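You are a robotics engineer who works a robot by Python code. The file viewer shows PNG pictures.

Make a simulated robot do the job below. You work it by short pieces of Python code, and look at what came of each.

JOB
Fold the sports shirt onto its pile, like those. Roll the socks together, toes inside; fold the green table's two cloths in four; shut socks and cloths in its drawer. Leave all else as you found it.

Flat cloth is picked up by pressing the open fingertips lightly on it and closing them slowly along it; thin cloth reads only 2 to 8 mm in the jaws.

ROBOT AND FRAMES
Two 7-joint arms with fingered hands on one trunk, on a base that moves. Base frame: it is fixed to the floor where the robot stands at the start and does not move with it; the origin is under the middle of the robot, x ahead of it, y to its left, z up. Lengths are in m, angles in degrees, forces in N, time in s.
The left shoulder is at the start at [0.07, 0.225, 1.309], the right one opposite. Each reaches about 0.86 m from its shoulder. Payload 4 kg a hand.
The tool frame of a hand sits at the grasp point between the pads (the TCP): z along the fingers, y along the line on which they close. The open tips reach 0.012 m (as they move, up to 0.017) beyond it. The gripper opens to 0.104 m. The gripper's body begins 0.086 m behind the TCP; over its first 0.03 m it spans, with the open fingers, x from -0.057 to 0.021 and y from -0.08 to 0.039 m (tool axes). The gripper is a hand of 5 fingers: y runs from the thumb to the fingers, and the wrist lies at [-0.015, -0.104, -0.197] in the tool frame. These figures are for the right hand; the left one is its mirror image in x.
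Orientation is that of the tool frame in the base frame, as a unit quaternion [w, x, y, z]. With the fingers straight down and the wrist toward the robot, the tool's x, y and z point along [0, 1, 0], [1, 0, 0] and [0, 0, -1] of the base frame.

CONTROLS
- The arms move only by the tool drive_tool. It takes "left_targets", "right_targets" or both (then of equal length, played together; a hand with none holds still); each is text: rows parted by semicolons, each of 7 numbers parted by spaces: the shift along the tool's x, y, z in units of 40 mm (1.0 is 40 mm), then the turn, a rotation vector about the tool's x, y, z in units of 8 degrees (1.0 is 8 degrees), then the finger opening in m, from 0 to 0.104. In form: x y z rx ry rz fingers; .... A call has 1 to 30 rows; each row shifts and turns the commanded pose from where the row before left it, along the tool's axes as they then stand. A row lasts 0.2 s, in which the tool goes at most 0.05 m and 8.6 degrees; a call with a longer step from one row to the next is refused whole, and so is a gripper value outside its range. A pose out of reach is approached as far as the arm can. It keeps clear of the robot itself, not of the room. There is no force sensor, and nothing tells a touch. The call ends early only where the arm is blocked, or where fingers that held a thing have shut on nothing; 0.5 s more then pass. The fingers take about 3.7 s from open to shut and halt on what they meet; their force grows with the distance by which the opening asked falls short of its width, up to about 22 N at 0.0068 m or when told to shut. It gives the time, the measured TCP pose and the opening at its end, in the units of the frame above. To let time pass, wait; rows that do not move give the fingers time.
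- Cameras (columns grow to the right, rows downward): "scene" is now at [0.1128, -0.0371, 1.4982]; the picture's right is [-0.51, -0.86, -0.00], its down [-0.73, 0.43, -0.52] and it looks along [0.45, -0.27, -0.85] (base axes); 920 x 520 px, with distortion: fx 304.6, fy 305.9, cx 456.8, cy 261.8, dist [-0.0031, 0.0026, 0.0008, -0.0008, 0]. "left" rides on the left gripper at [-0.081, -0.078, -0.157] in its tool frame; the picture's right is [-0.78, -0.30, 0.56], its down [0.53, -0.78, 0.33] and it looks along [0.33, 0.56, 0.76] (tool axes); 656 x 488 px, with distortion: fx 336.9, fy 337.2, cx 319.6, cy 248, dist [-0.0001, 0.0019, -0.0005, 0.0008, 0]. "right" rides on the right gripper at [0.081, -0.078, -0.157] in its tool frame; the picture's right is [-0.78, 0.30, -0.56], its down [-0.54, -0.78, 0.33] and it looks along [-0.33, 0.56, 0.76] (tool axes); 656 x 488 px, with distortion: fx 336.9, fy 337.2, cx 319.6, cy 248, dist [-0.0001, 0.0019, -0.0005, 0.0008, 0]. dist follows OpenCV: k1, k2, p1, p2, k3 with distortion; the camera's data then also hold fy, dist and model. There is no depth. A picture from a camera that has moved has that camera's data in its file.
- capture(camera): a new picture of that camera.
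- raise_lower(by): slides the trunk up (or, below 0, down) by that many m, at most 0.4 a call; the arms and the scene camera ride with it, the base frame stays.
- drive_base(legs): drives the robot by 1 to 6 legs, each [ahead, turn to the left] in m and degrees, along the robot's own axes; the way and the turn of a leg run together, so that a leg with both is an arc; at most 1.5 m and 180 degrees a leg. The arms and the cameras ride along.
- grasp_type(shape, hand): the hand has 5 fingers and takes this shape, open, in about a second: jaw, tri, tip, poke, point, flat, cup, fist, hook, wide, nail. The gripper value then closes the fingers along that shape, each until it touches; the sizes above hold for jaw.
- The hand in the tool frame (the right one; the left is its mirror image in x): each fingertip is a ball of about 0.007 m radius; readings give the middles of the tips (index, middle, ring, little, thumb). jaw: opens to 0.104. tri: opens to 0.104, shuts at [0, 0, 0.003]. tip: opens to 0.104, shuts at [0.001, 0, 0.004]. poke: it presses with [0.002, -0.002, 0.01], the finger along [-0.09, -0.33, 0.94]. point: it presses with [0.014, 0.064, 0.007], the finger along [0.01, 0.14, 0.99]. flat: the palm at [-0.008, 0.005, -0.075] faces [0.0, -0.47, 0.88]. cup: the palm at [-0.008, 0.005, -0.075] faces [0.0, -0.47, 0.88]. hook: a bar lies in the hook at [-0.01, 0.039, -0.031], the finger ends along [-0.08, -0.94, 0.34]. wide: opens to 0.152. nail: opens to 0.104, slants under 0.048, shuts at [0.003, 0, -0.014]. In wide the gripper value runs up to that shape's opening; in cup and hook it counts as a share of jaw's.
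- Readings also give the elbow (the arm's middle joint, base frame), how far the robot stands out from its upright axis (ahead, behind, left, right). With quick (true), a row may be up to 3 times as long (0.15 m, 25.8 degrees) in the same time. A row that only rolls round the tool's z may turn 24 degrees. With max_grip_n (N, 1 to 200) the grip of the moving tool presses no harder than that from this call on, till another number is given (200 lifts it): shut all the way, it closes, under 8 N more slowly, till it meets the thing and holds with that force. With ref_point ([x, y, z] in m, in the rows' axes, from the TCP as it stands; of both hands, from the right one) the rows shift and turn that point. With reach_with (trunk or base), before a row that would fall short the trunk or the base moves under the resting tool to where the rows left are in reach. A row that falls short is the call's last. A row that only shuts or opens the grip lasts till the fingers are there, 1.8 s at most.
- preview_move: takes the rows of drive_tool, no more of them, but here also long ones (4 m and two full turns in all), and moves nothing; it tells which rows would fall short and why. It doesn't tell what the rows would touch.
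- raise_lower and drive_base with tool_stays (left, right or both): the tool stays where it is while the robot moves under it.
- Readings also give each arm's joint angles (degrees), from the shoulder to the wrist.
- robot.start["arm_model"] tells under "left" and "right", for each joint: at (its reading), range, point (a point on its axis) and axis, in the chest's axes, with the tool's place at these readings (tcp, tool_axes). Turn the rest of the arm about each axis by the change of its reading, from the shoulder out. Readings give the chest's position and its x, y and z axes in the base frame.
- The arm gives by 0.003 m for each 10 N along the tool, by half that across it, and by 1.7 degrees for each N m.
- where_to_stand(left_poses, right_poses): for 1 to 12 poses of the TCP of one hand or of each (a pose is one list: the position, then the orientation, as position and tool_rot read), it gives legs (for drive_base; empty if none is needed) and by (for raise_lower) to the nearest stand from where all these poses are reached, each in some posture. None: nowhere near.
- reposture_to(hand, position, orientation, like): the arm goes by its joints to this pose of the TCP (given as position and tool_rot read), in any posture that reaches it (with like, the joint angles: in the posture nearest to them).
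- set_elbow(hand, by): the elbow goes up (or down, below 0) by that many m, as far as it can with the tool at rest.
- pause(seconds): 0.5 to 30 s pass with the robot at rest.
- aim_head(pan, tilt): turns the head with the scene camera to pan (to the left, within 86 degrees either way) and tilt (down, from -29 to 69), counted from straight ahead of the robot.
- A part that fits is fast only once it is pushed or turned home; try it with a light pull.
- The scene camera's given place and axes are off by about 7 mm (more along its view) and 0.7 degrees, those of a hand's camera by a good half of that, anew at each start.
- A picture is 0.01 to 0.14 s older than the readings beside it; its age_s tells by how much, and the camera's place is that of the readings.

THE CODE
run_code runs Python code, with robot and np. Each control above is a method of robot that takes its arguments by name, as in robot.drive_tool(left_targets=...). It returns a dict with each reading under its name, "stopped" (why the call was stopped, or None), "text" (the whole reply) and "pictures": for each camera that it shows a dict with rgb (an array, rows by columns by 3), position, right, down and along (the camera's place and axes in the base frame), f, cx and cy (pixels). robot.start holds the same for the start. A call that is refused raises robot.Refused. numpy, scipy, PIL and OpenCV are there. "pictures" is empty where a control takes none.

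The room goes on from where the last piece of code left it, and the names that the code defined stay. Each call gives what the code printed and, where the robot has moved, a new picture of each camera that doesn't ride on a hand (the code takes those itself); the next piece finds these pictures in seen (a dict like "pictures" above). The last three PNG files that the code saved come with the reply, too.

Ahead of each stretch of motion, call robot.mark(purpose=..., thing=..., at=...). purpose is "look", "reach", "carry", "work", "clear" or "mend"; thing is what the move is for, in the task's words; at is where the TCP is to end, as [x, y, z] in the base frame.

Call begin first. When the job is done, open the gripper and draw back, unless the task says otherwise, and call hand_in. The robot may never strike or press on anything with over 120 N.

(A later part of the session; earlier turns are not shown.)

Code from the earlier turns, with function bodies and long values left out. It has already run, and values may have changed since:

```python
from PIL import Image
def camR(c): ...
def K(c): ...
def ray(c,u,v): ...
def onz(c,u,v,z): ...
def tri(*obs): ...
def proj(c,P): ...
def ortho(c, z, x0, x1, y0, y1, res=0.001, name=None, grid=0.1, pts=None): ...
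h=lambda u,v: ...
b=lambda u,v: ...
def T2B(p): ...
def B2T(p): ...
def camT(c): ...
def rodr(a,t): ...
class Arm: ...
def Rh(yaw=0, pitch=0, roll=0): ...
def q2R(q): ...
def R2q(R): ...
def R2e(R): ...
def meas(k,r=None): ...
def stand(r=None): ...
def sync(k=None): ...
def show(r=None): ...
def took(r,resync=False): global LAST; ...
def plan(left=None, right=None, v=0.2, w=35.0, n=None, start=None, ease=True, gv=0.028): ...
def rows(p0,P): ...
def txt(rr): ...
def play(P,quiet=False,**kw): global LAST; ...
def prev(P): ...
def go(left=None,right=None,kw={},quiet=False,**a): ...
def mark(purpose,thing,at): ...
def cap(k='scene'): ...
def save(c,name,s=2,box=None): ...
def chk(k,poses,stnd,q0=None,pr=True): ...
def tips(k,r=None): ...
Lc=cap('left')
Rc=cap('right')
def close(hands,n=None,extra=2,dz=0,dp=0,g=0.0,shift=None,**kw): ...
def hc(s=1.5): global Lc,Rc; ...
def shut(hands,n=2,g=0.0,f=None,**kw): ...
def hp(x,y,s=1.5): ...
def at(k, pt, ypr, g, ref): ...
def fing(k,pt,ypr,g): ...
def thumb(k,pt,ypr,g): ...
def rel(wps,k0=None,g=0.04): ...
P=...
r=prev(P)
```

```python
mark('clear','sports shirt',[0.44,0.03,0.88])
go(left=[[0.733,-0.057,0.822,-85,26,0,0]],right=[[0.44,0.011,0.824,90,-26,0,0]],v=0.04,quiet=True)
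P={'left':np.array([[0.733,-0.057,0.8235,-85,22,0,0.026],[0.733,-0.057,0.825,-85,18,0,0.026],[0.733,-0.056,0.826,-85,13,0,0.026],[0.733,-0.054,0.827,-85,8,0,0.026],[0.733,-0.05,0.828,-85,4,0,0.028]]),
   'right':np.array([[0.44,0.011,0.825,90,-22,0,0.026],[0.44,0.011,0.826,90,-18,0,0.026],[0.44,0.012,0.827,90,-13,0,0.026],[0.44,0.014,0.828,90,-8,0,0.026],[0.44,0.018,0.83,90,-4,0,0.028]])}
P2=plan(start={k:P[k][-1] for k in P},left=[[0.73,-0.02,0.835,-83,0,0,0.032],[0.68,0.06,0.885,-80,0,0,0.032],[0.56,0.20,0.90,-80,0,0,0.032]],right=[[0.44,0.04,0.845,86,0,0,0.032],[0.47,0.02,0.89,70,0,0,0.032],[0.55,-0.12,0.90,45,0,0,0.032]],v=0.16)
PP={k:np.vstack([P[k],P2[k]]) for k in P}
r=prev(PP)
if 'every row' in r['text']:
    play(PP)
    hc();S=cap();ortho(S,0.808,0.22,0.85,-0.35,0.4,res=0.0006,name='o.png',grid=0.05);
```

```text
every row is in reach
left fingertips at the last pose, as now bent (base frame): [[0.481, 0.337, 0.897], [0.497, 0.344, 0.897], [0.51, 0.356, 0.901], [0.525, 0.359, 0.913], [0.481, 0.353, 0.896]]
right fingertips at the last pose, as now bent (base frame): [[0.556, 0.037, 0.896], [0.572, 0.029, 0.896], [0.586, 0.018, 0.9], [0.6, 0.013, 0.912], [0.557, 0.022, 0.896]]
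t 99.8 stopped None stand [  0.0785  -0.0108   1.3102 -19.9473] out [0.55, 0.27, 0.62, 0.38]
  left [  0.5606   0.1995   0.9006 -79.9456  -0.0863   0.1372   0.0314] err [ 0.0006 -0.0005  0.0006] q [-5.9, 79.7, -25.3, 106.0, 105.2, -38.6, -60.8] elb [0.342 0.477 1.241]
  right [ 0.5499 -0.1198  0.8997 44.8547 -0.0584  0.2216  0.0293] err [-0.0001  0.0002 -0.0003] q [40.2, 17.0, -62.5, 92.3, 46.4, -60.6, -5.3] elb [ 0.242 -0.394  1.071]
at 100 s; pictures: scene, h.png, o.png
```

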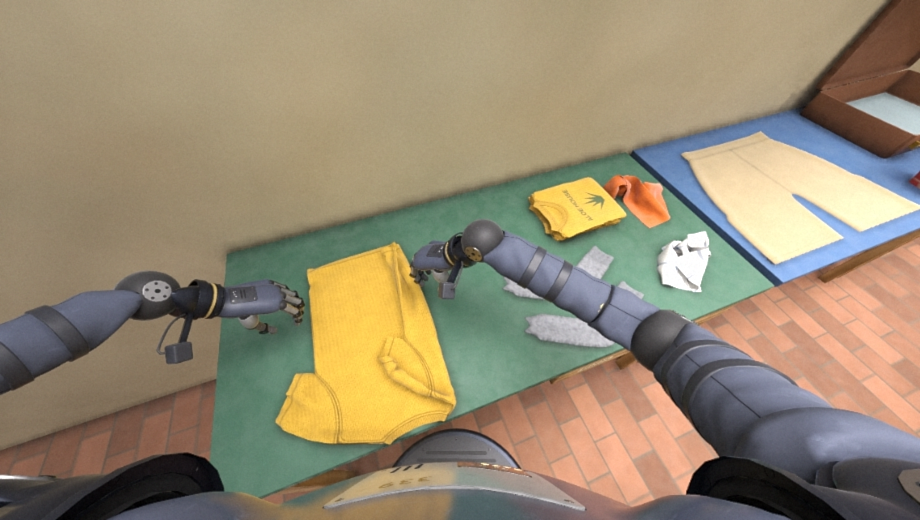

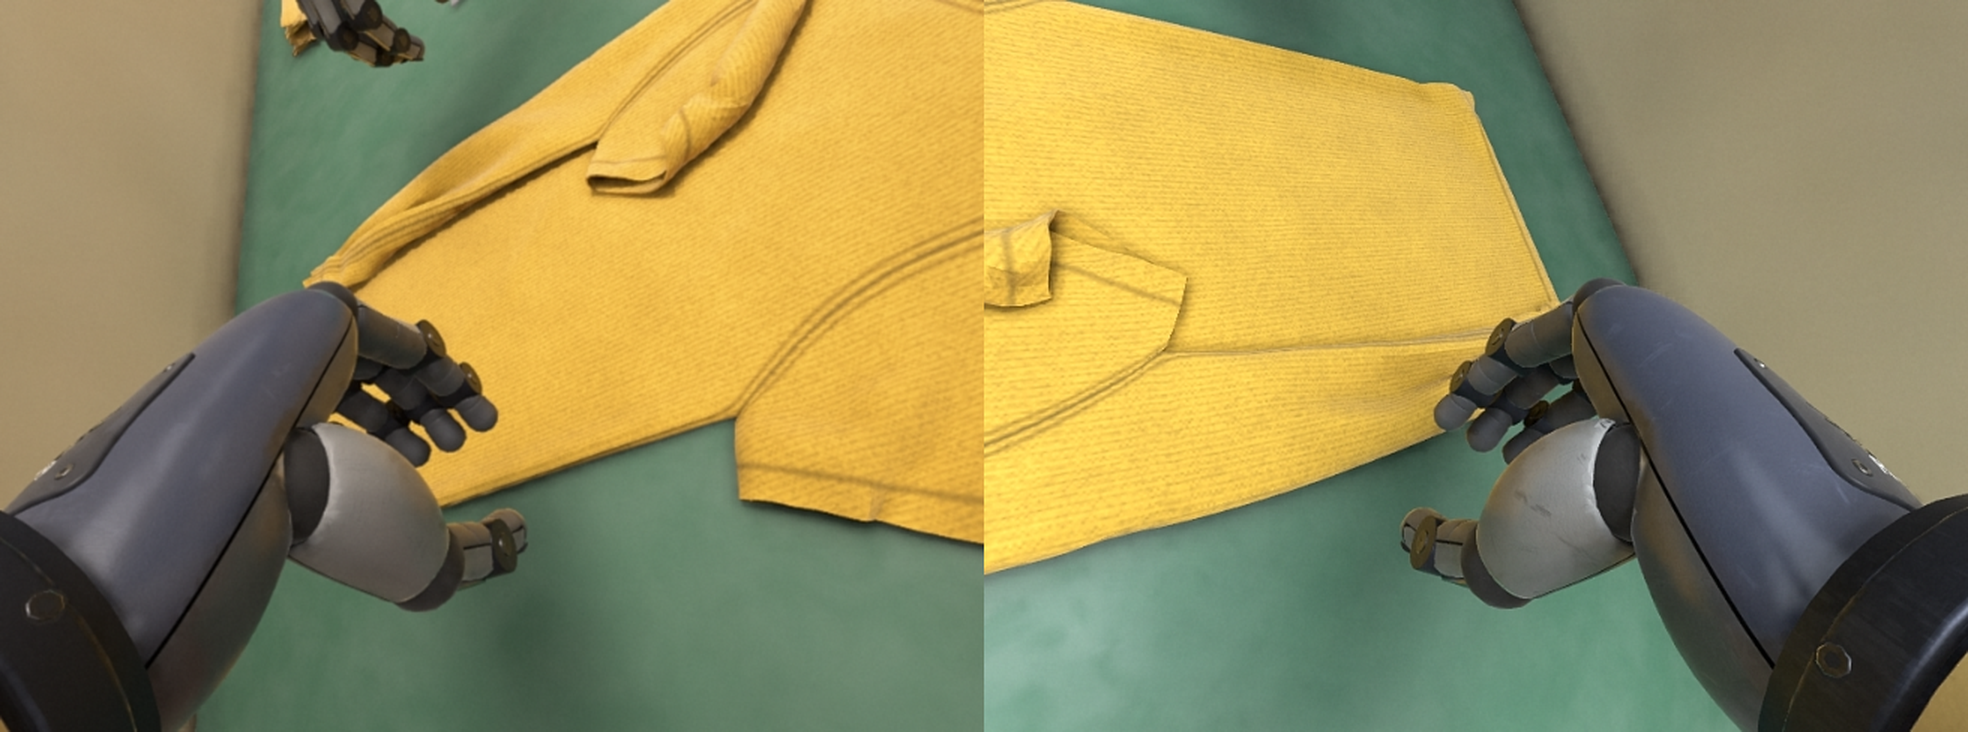

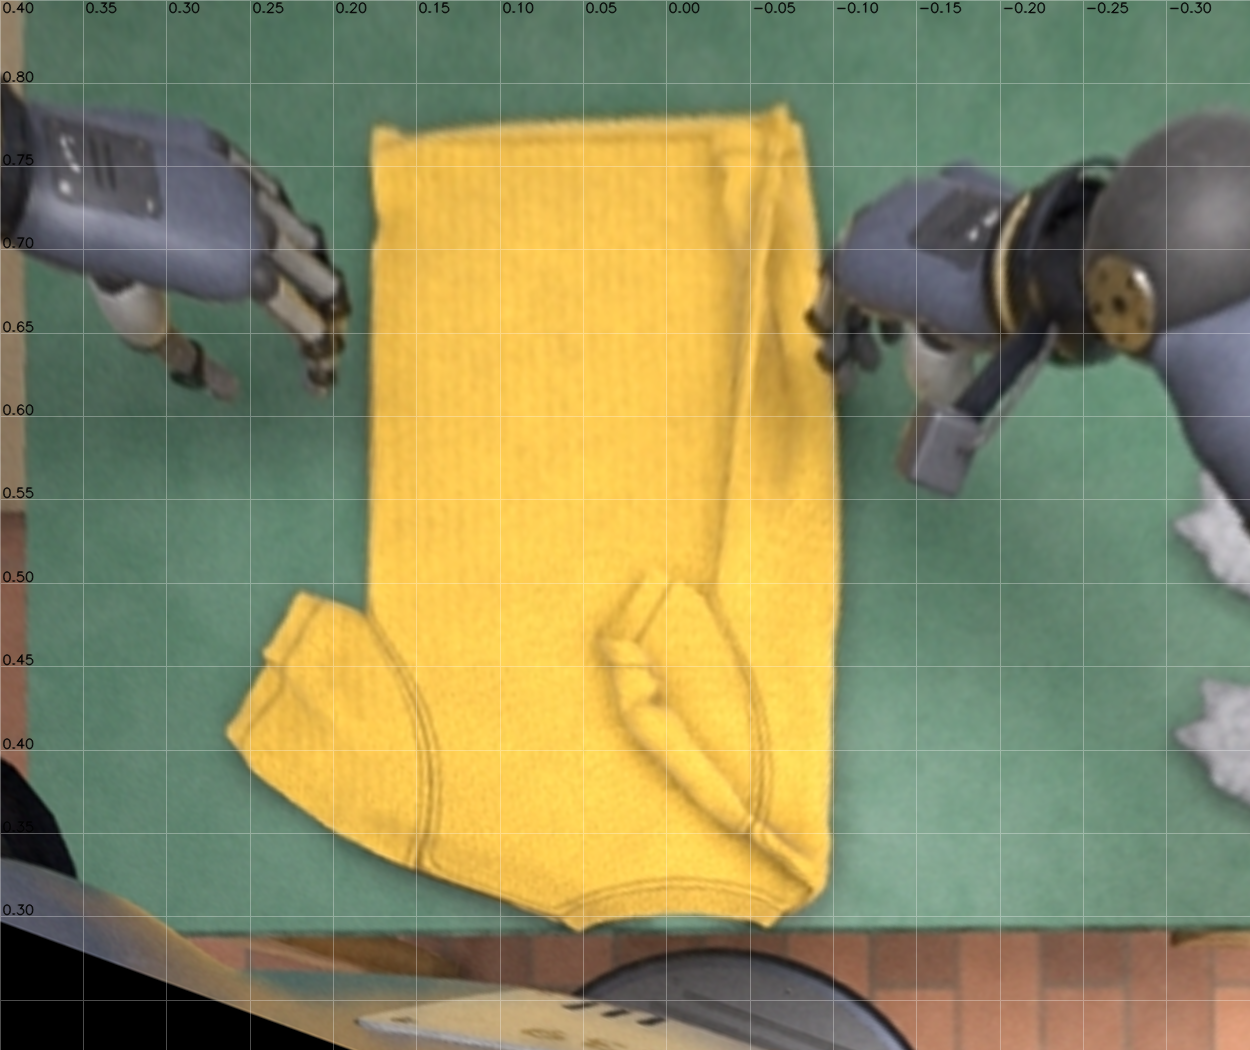

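```python
mark('reach','sports shirt',[0.47,0.265,0.9])
took(robot.drive_base(legs=[[0,47]]),True)
g=0.026
P=plan(left=[[0.35,0.34,0.89,-62,0,0,g],[0.415,0.25,0.855,-78,0,0,g]],right=[[0.62,0.19,0.89,80,0,0,g],[0.73,0.165,0.85,75,0,0,g]],v=0.17)
r=prev(P)
if 'every row' in r['text']:
    play(P)
    hc();S=cap()
    a=ortho(Lc,0.805,0.3,0.55,0.1,0.35,res=0.0004,grid=0.05,pts=tips('left'));b_=ortho(Rc,0.805,0.6,0.85,0.03,0.28,res=0.0004,grid=0.05,pts=tips('right'))
    Image.fromarray(np.hstack([a,b_])).save('o.png')
```

```text
t 102.4 stopped None stand [ 0.0788 -0.0109  1.3103 27.0495] out [0.55, 0.27, 0.62, 0.38]
  left [  0.2535   0.4851   0.9002 -33.0061  -0.1602  -0.0245   0.0314] err [0. 0. 0.] q [-5.8, 79.5, -25.3, 106.0, 105.1, -38.8, -60.6] elb [-0.098  0.514  1.241]
  right [ 0.4795  0.2597  0.8995 91.8923  0.0349  0.2266  0.0293] err [0. 0. 0.] q [40.2, 16.9, -62.6, 92.3, 46.3, -60.6, -5.3] elb [ 0.469 -0.152  1.071]
every row is in reach
left fingertips at the last pose, as now bent (base frame): [[0.337, 0.329, 0.851], [0.353, 0.337, 0.851], [0.367, 0.344, 0.855], [0.382, 0.35, 0.868], [0.321, 0.374, 0.852]]
right fingertips at the last pose, as now bent (base frame): [[0.652, 0.378, 0.846], [0.669, 0.378, 0.846], [0.686, 0.379, 0.849], [0.701, 0.381, 0.862], [0.659, 0.331, 0.847]]
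t 105.2 stopped None stand [ 0.0782 -0.0107  1.3103 26.9967] out [0.73, 0.27, 0.46, 0.4]
  left [  0.415    0.2497   0.8549 -78.0558   0.1386   0.084    0.0256] err [ 0.     -0.0003 -0.0001] q [30.5, 31.3, -51.8, 93.0, 75.9, -72.9, -66.1] elb [0.108 0.434 1.067]
  right [ 0.73    0.1647  0.8502 74.9728 -0.1152 -0.114   0.0249] err [-0.     -0.0003  0.0002] q [48.1, 20.1, -50.6, 51.9, 67.6, -49.1, -35.9] elb [ 0.504 -0.157  1.109]
at 105 s; pictures: scene, h.png, o.png
```

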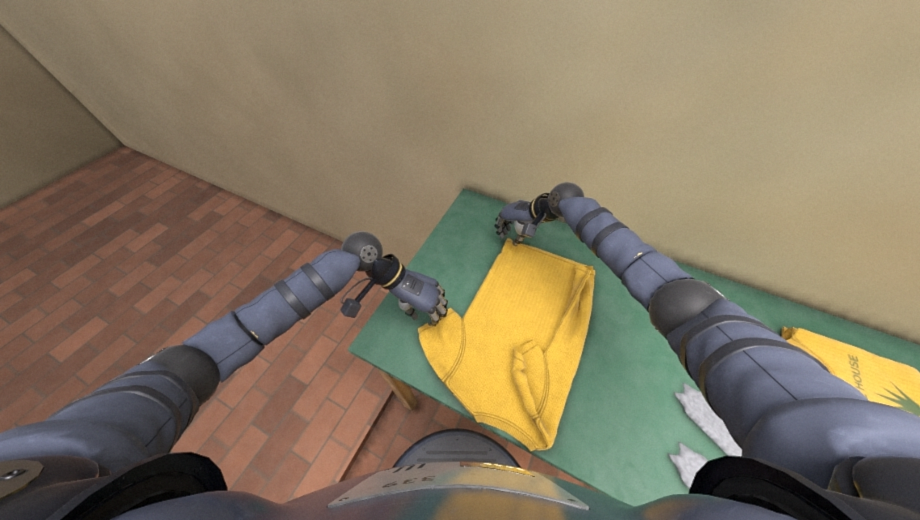

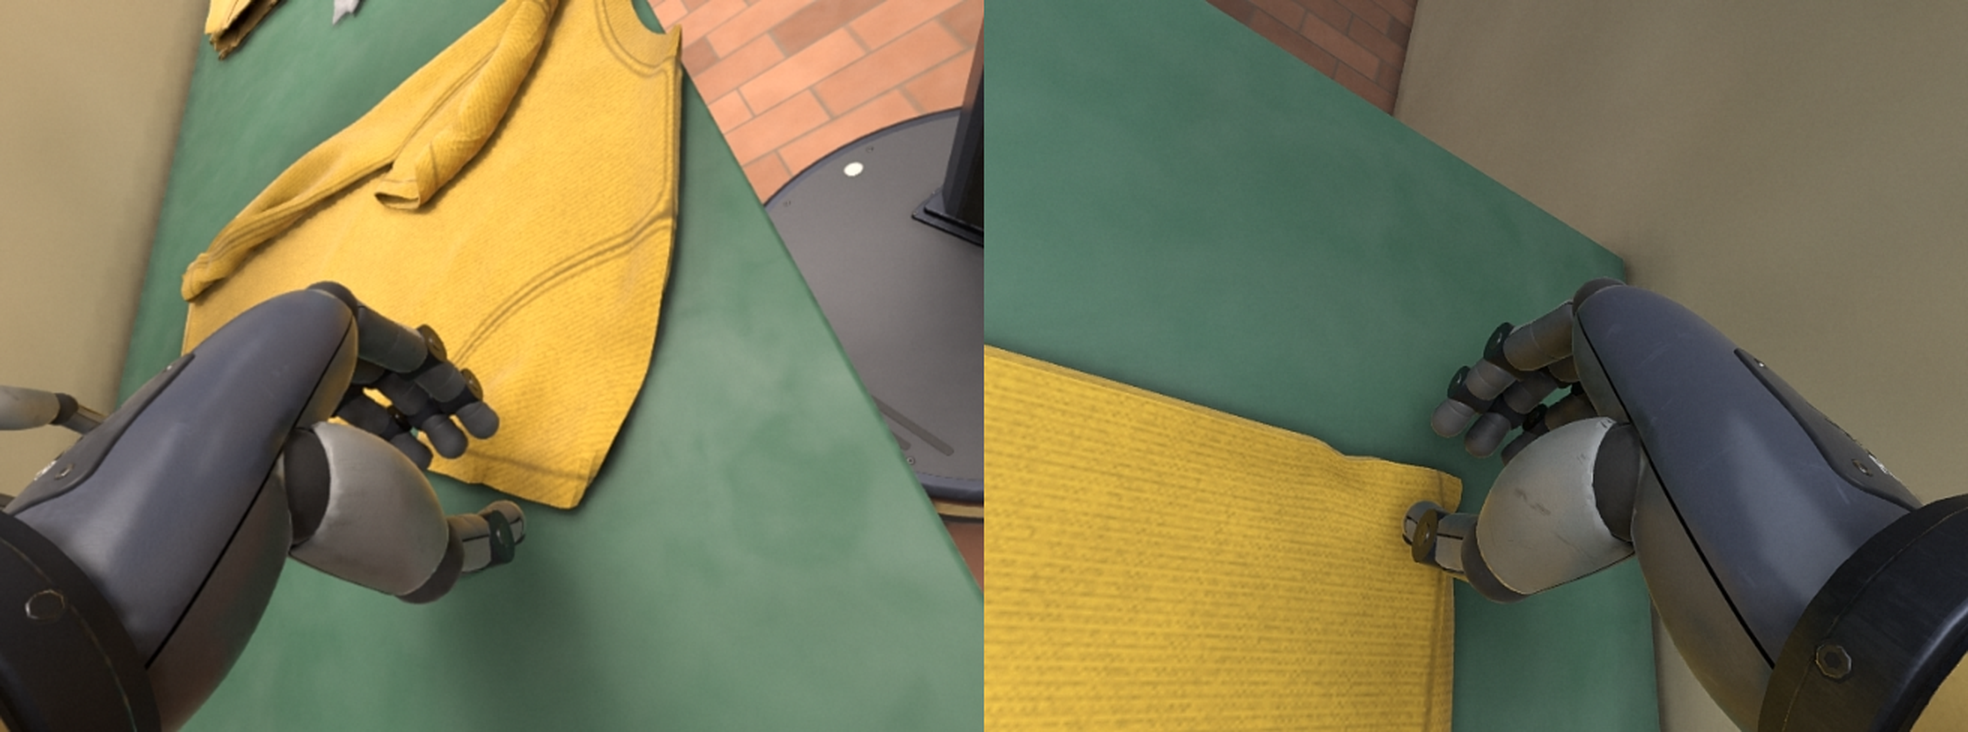

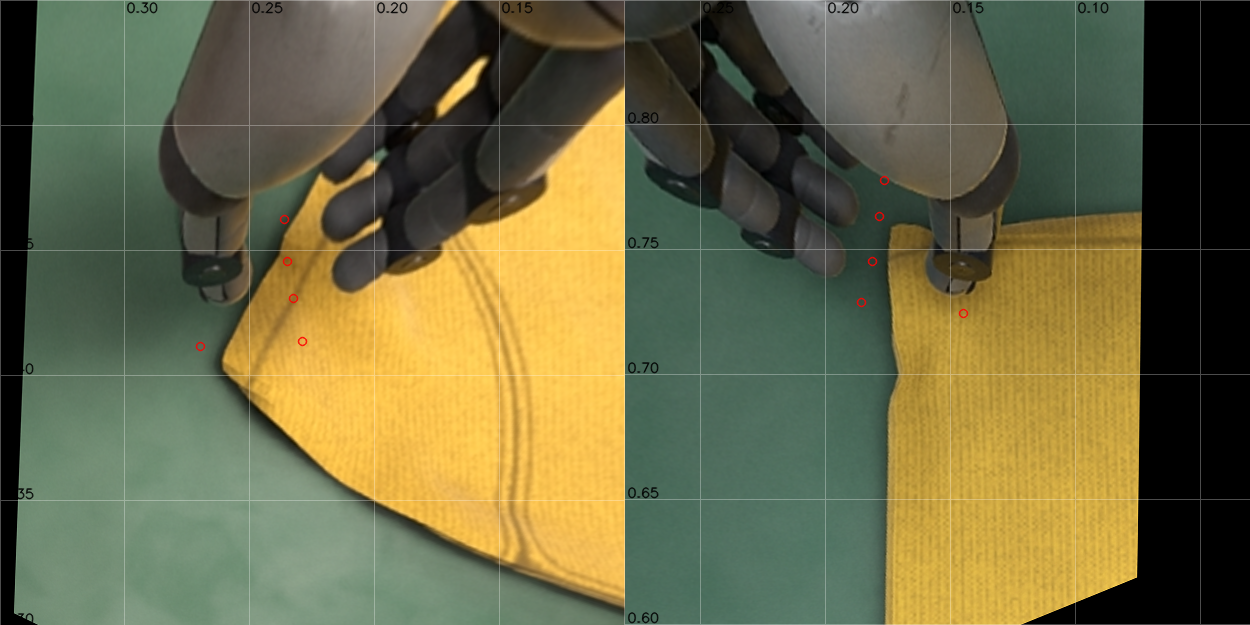

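```python
mark('reach','sports shirt',[0.738,0.16,0.811])
go(left=[[0.406,0.244,0.83,-84,0,0,g],[0.404,0.243,0.8112,-85,0,0,g]],right=[[0.737,0.16,0.83,80,0,0,g],[0.738,0.159,0.8112,82,0,0,g]],v=0.06)
shut(['left','right'],n=2,f=7.5)
hc()
```

```text
t 106.9 stopped None stand [ 0.0776 -0.0112  1.3104 26.9967] out [0.73, 0.27, 0.45, 0.36]
  left [  0.4042   0.2422   0.8129 -85.206    0.2662   0.185    0.0256] err [ 0.0002 -0.0008  0.0017] q [29.4, 28.8, -54.4, 86.2, 76.7, -72.5, -76.9] elb [0.112 0.421 1.057]
  right [ 0.7379  0.159   0.8137 81.9672 -0.      0.      0.0251] err [-0.0001  0.      0.0025] q [50.4, 13.5, -47.0, 33.3, 76.9, -49.4, -59.8] elb [ 0.502 -0.118  1.114]
t 108.8 stopped None stand [ 0.0771 -0.0116  1.3103 27.0048] out [0.73, 0.27, 0.45, 0.36]
  left [  0.4043   0.2417   0.8144 -85.2063   0.2865   0.2978   0.    ] err [ 0.0003 -0.0013  0.0032] q [29.5, 28.8, -54.4, 86.4, 76.7, -72.5, -76.8] elb [0.112 0.421 1.058]
  right [ 0.7377  0.1594  0.8142 81.9673  0.1068 -0.1219  0.    ] err [-0.0003  0.0004  0.003 ] q [50.4, 13.5, -46.9, 33.3, 76.9, -49.4, -59.8] elb [ 0.502 -0.118  1.114]
left tips [[-0.0059, 0.0008, 0.0032], [0.0106, 0.0026, 0.0051], [0.027, 0.0, 0.0004], [0.0432, 0.0012, -0.0118], [-0.0006, -0.0061, 0.0041]]
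right tips [[0.0058, 0.005, 0.0042], [-0.011, 0.0054, 0.004], [-0.0269, -0.0001, 0.0007], [-0.0429, 0.0015, -0.0115], [-0.0001, -0.0095, 0.0041]]
at 109 s; pictures: scene, h.png
```

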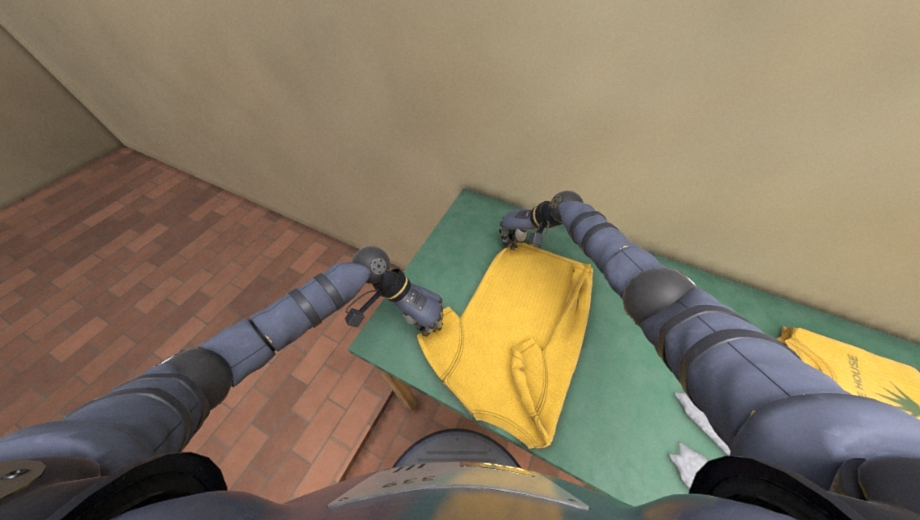

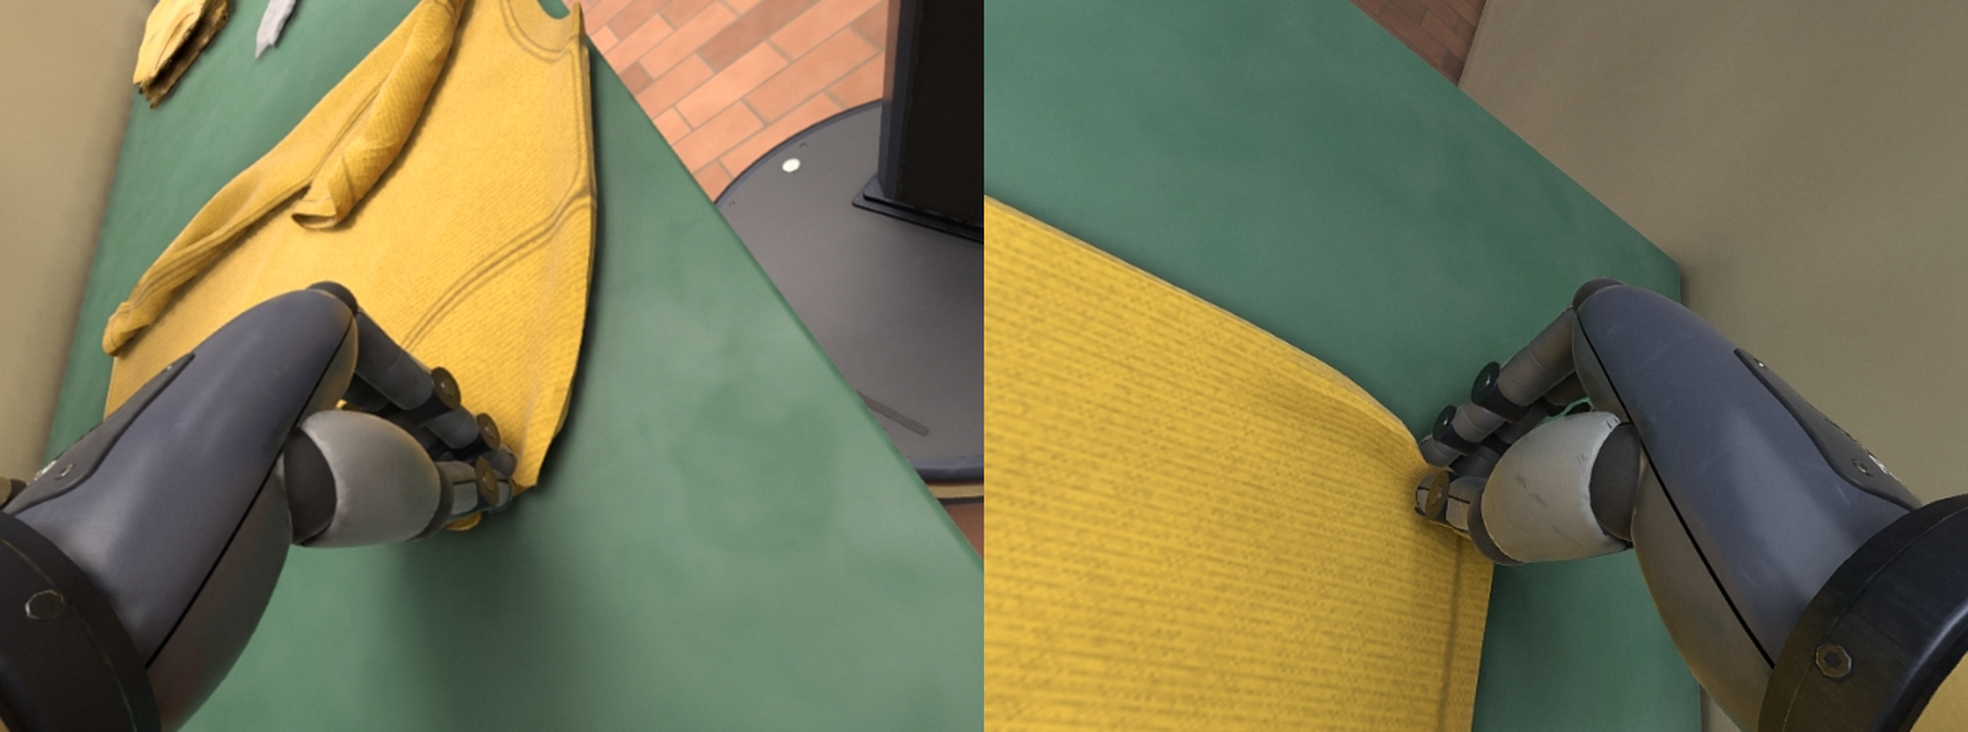

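```python
mark('work','sports shirt',[0.404,-0.047,0.835])
go(left=[[0.404,0.235,0.84,-85,-2,0,0],[0.404,0.212,0.872,-85,-5,0,0]],right=[[0.738,0.156,0.828,82,3,0,0],[0.738,0.147,0.844,82,6,0,0]],v=0.08)
hc()
```

```text
t 110.8 stopped None stand [ 0.0786 -0.0108  1.3103 27.0009] out [0.72, 0.27, 0.44, 0.41]
  left [  0.4041   0.2118   0.8715 -85.1908  -5.1477  -0.1219   0.    ] err [ 0.0001 -0.0002 -0.0005] q [33.1, 28.2, -56.7, 98.8, 70.1, -78.4, -60.4] elb [0.128 0.425 1.066]
  right [ 0.7383  0.1462  0.8445 81.9904  5.8521 -0.1584  0.    ] err [ 0.0003 -0.0008  0.0005] q [45.5, 21.0, -43.9, 48.1, 78.8, -49.9, -56.8] elb [ 0.498 -0.167  1.101]
at 111 s; pictures: scene, h.png
```

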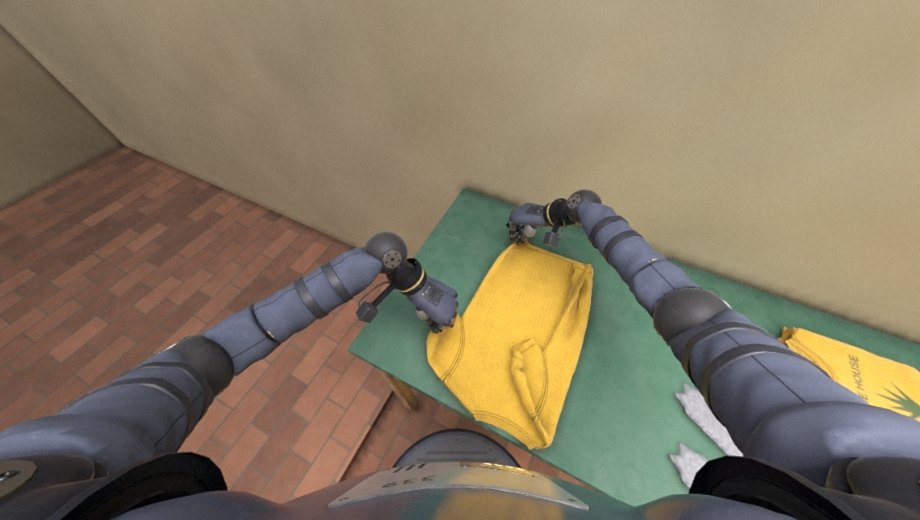

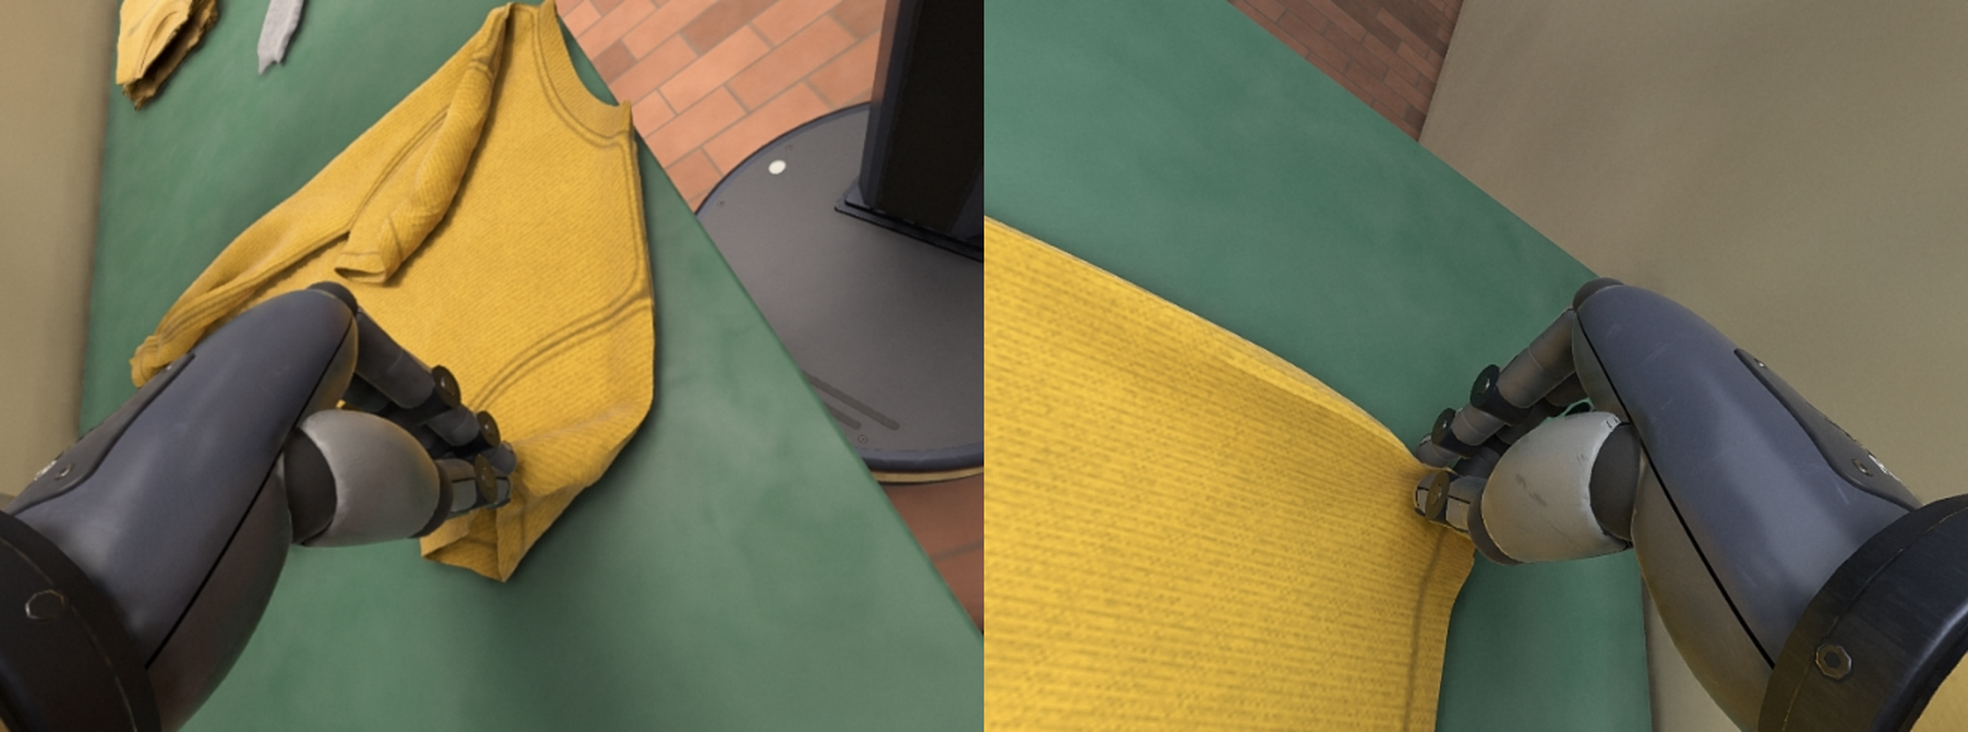

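```python
P=plan(left=[[0.405,0.14,0.912,-86,-10,0,0],[0.406,0.06,0.912,-88,-16,0,0],[0.407,-0.008,0.88,-89,-22,0,0],[0.408,-0.046,0.836,-90,-26,0,0]],
       right=[[0.738,0.12,0.86,82,11,0,0],[0.738,0.09,0.859,83,16,0,0],[0.738,0.063,0.845,84,22,0,0],[0.738,0.047,0.824,85,26,0,0]],v=0.09)
r=prev(P)
if 'every row' in r['text']:
    play(P)
    hc();S=cap();ortho(S,0.808,0.22,0.85,-0.3,0.3,res=0.0006,name='o.png',grid=0.05);
```

```text
every row is in reach
left fingertips at the last pose, as now bent (base frame): [[0.398, 0.064, 0.831], [0.416, 0.068, 0.828], [0.431, 0.073, 0.834], [0.448, 0.071, 0.846], [0.403, 0.072, 0.834]]
right fingertips at the last pose, as now bent (base frame): [[0.69, 0.248, 0.822], [0.708, 0.252, 0.823], [0.725, 0.249, 0.824], [0.741, 0.248, 0.836], [0.7, 0.237, 0.816]]
t 116.1 stopped None stand [ 0.0786 -0.0111  1.3096 27.0009] out [0.66, 0.27, 0.31, 0.47]
  left [  0.408   -0.046    0.8354 -90.0646 -26.0465  -0.1843   0.    ] err [-0.     -0.     -0.0006] q [43.8, -13.5, -92.1, 76.4, 49.3, -78.7, -26.2] elb [0.277 0.234 1.081]
  right [ 0.7379  0.0468  0.8248 84.7195 26.0233  0.2077  0.    ] err [-0.0001 -0.0002  0.0008] q [32.4, 27.9, -24.8, 43.8, 107.1, -58.0, -95.6] elb [ 0.464 -0.231  1.07 ]
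at 117 s; pictures: scene, h.png, o.png
```

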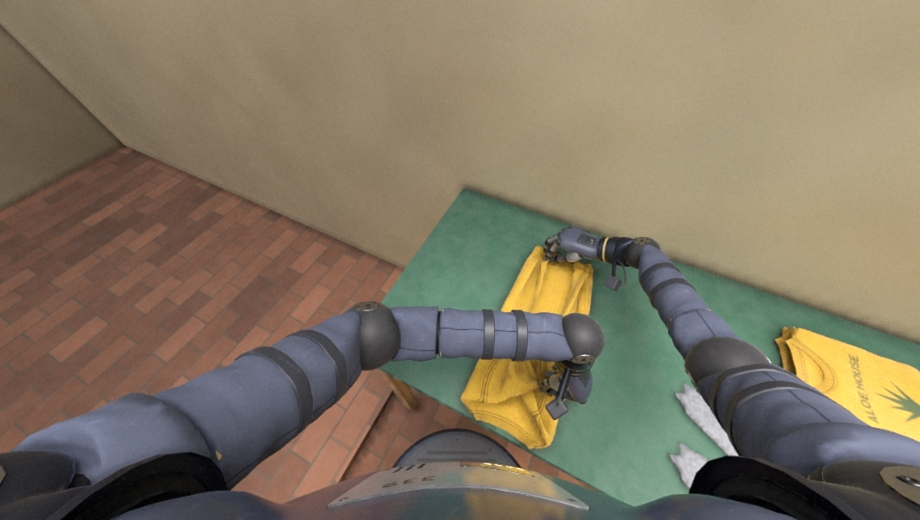

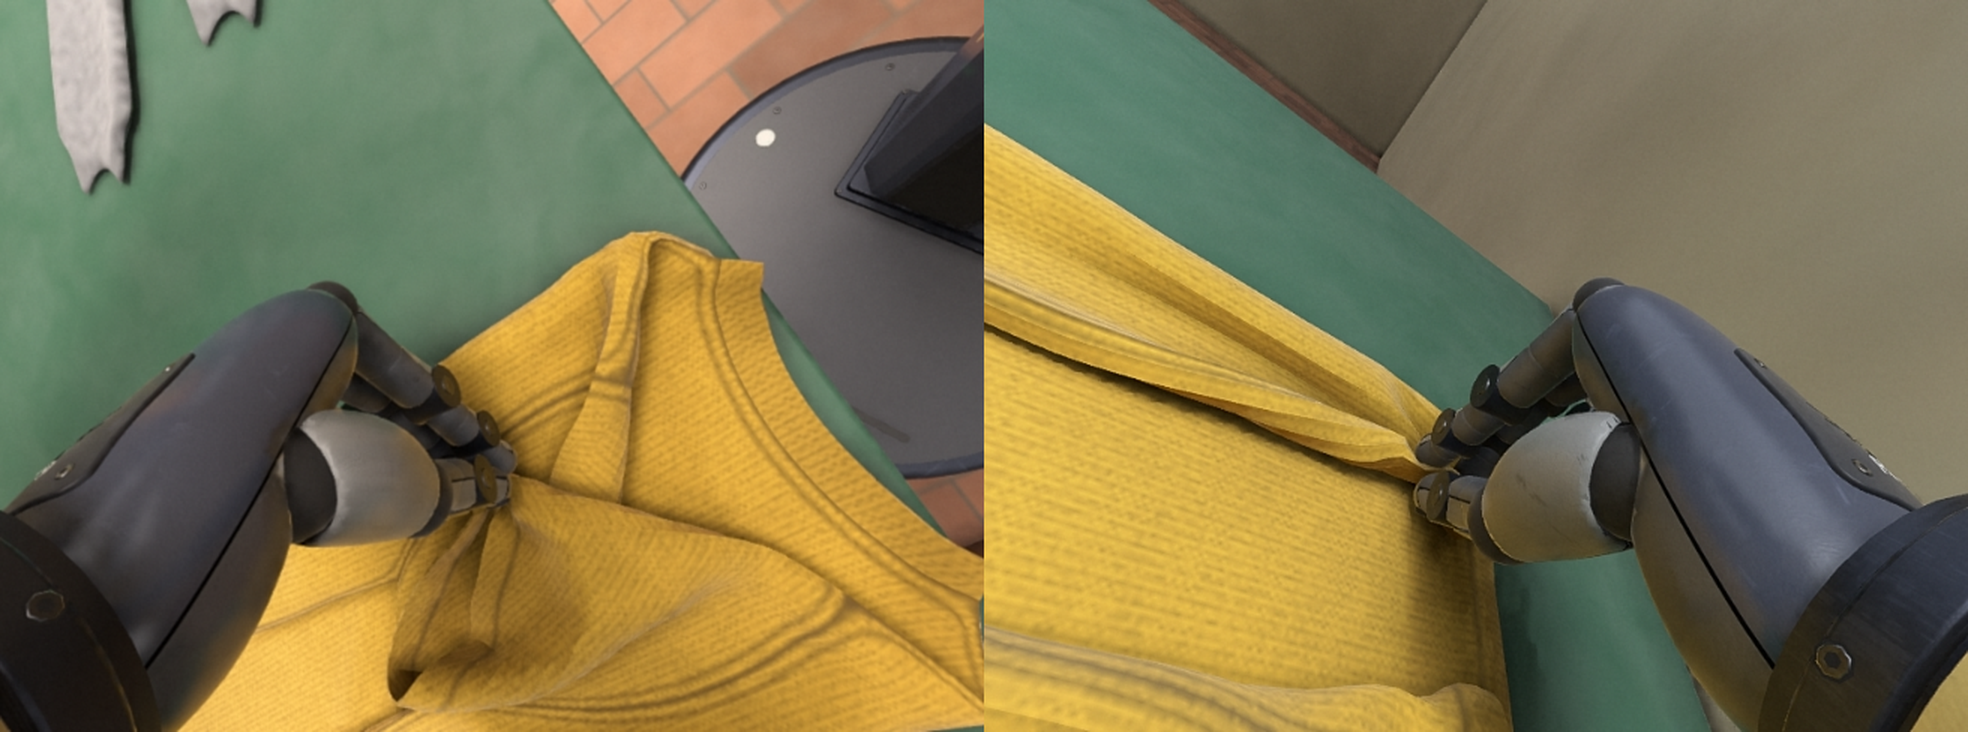

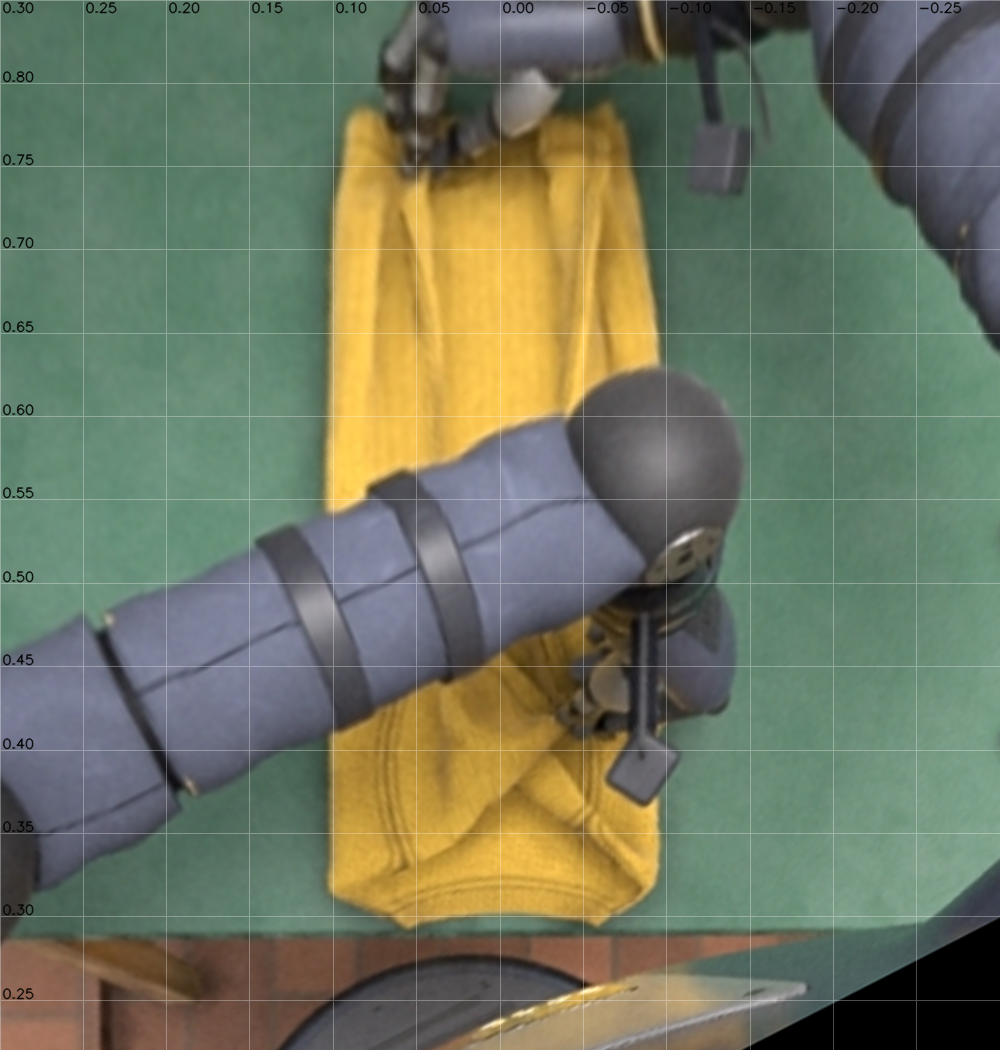

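```python
mark('clear','sports shirt',[0.66,-0.09,0.89])
P={'right':np.array([[0.738,0.047,0.8245,85,22,0,0.026],[0.738,0.047,0.825,85,18,0,0.026],[0.738,0.047,0.826,85,13,0,0.026],[0.738,0.045,0.827,85,8,0,0.026],[0.738,0.041,0.828,85,4,0,0.028]]),
   'left':np.array([[0.408,-0.046,0.833,-90,-22,0,0.026],[0.408,-0.046,0.832,-90,-18,0,0.026],[0.408,-0.047,0.833,-90,-13,0,0.026],[0.408,-0.048,0.835,-90,-8,0,0.026],[0.408,-0.05,0.84,-90,-4,0,0.028]])}
P2=plan(start={k:P[k][-1] for k in P},right=[[0.738,0.02,0.836,82,0,0,0.032],[0.725,-0.03,0.88,72,0,0,0.038],[0.68,-0.10,0.89,65,0,0,0.04]],left=[[0.408,-0.056,0.862,-87,0,0,0.032],[0.46,0.02,0.90,-72,0,0,0.038],[0.60,0.12,0.89,-55,0,0,0.04]],v=0.16)
PP={k:np.vstack([P[k],P2[k]]) for k in P}
r=prev(PP)
if 'every row' in r['text']:
    play(PP)
    mark('reach','sports shirt',[0.68,-0.1,0.89])
    took(robot.drive_base(legs=[[0.04,-27]],tool_stays='both'),True)
    hc();S=cap();ortho(S,0.808,0.22,0.85,-0.3,0.3,res=0.0006,name='o.png',grid=0.05);
```

```text
every row is in reach
left fingertips at the last pose, as now bent (base frame): [[0.542, 0.27, 0.886], [0.555, 0.284, 0.884], [0.562, 0.298, 0.889], [0.573, 0.31, 0.902], [0.541, 0.28, 0.886]]
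right fingertips at the last pose, as now bent (base frame): [[0.676, 0.092, 0.885], [0.694, 0.089, 0.886], [0.709, 0.082, 0.889], [0.725, 0.082, 0.902], [0.68, 0.077, 0.886]]
t 120.5 stopped None stand [ 0.0786 -0.0111  1.3107 27.0009] out [0.59, 0.27, 0.31, 0.59]
  left [  0.6001   0.1192   0.8896 -55.1856  -0.2561  -0.0061   0.0384] err [ 0.0001 -0.0008 -0.0004] q [49.2, 2.6, -64.0, 65.2, 64.0, -58.7, -35.1] elb [0.268 0.335 1.101]
  right [ 0.6808 -0.1007  0.8899 64.9968  0.2471 -0.2095  0.0388] err [ 0.0008 -0.0007 -0.0001] q [18.2, 63.7, -36.9, 94.4, 79.1, -42.0, -26.6] elb [ 0.432 -0.409  1.167]
t 125.2 stopped None stand [ 0.1165 -0.0015  1.3103  0.1959] out [0.63, 0.27, 0.51, 0.46]
  left [  0.599    0.1219   0.8892 -54.6733   0.1034  -0.0493   0.0384] err [0. 0. 0.] q [31.9, 42.2, -53.9, 103.3, 55.3, -53.2, -9.2] elb [0.33  0.434 1.1  ]
  right [ 0.6802 -0.0985  0.8901 65.1105 -0.2284 -0.0186  0.0388] err [0. 0. 0.] q [41.7, 29.4, -52.2, 80.5, 68.0, -58.6, -33.5] elb [ 0.393 -0.373  1.098]
at 125 s; pictures: scene, h.png, o.png
```

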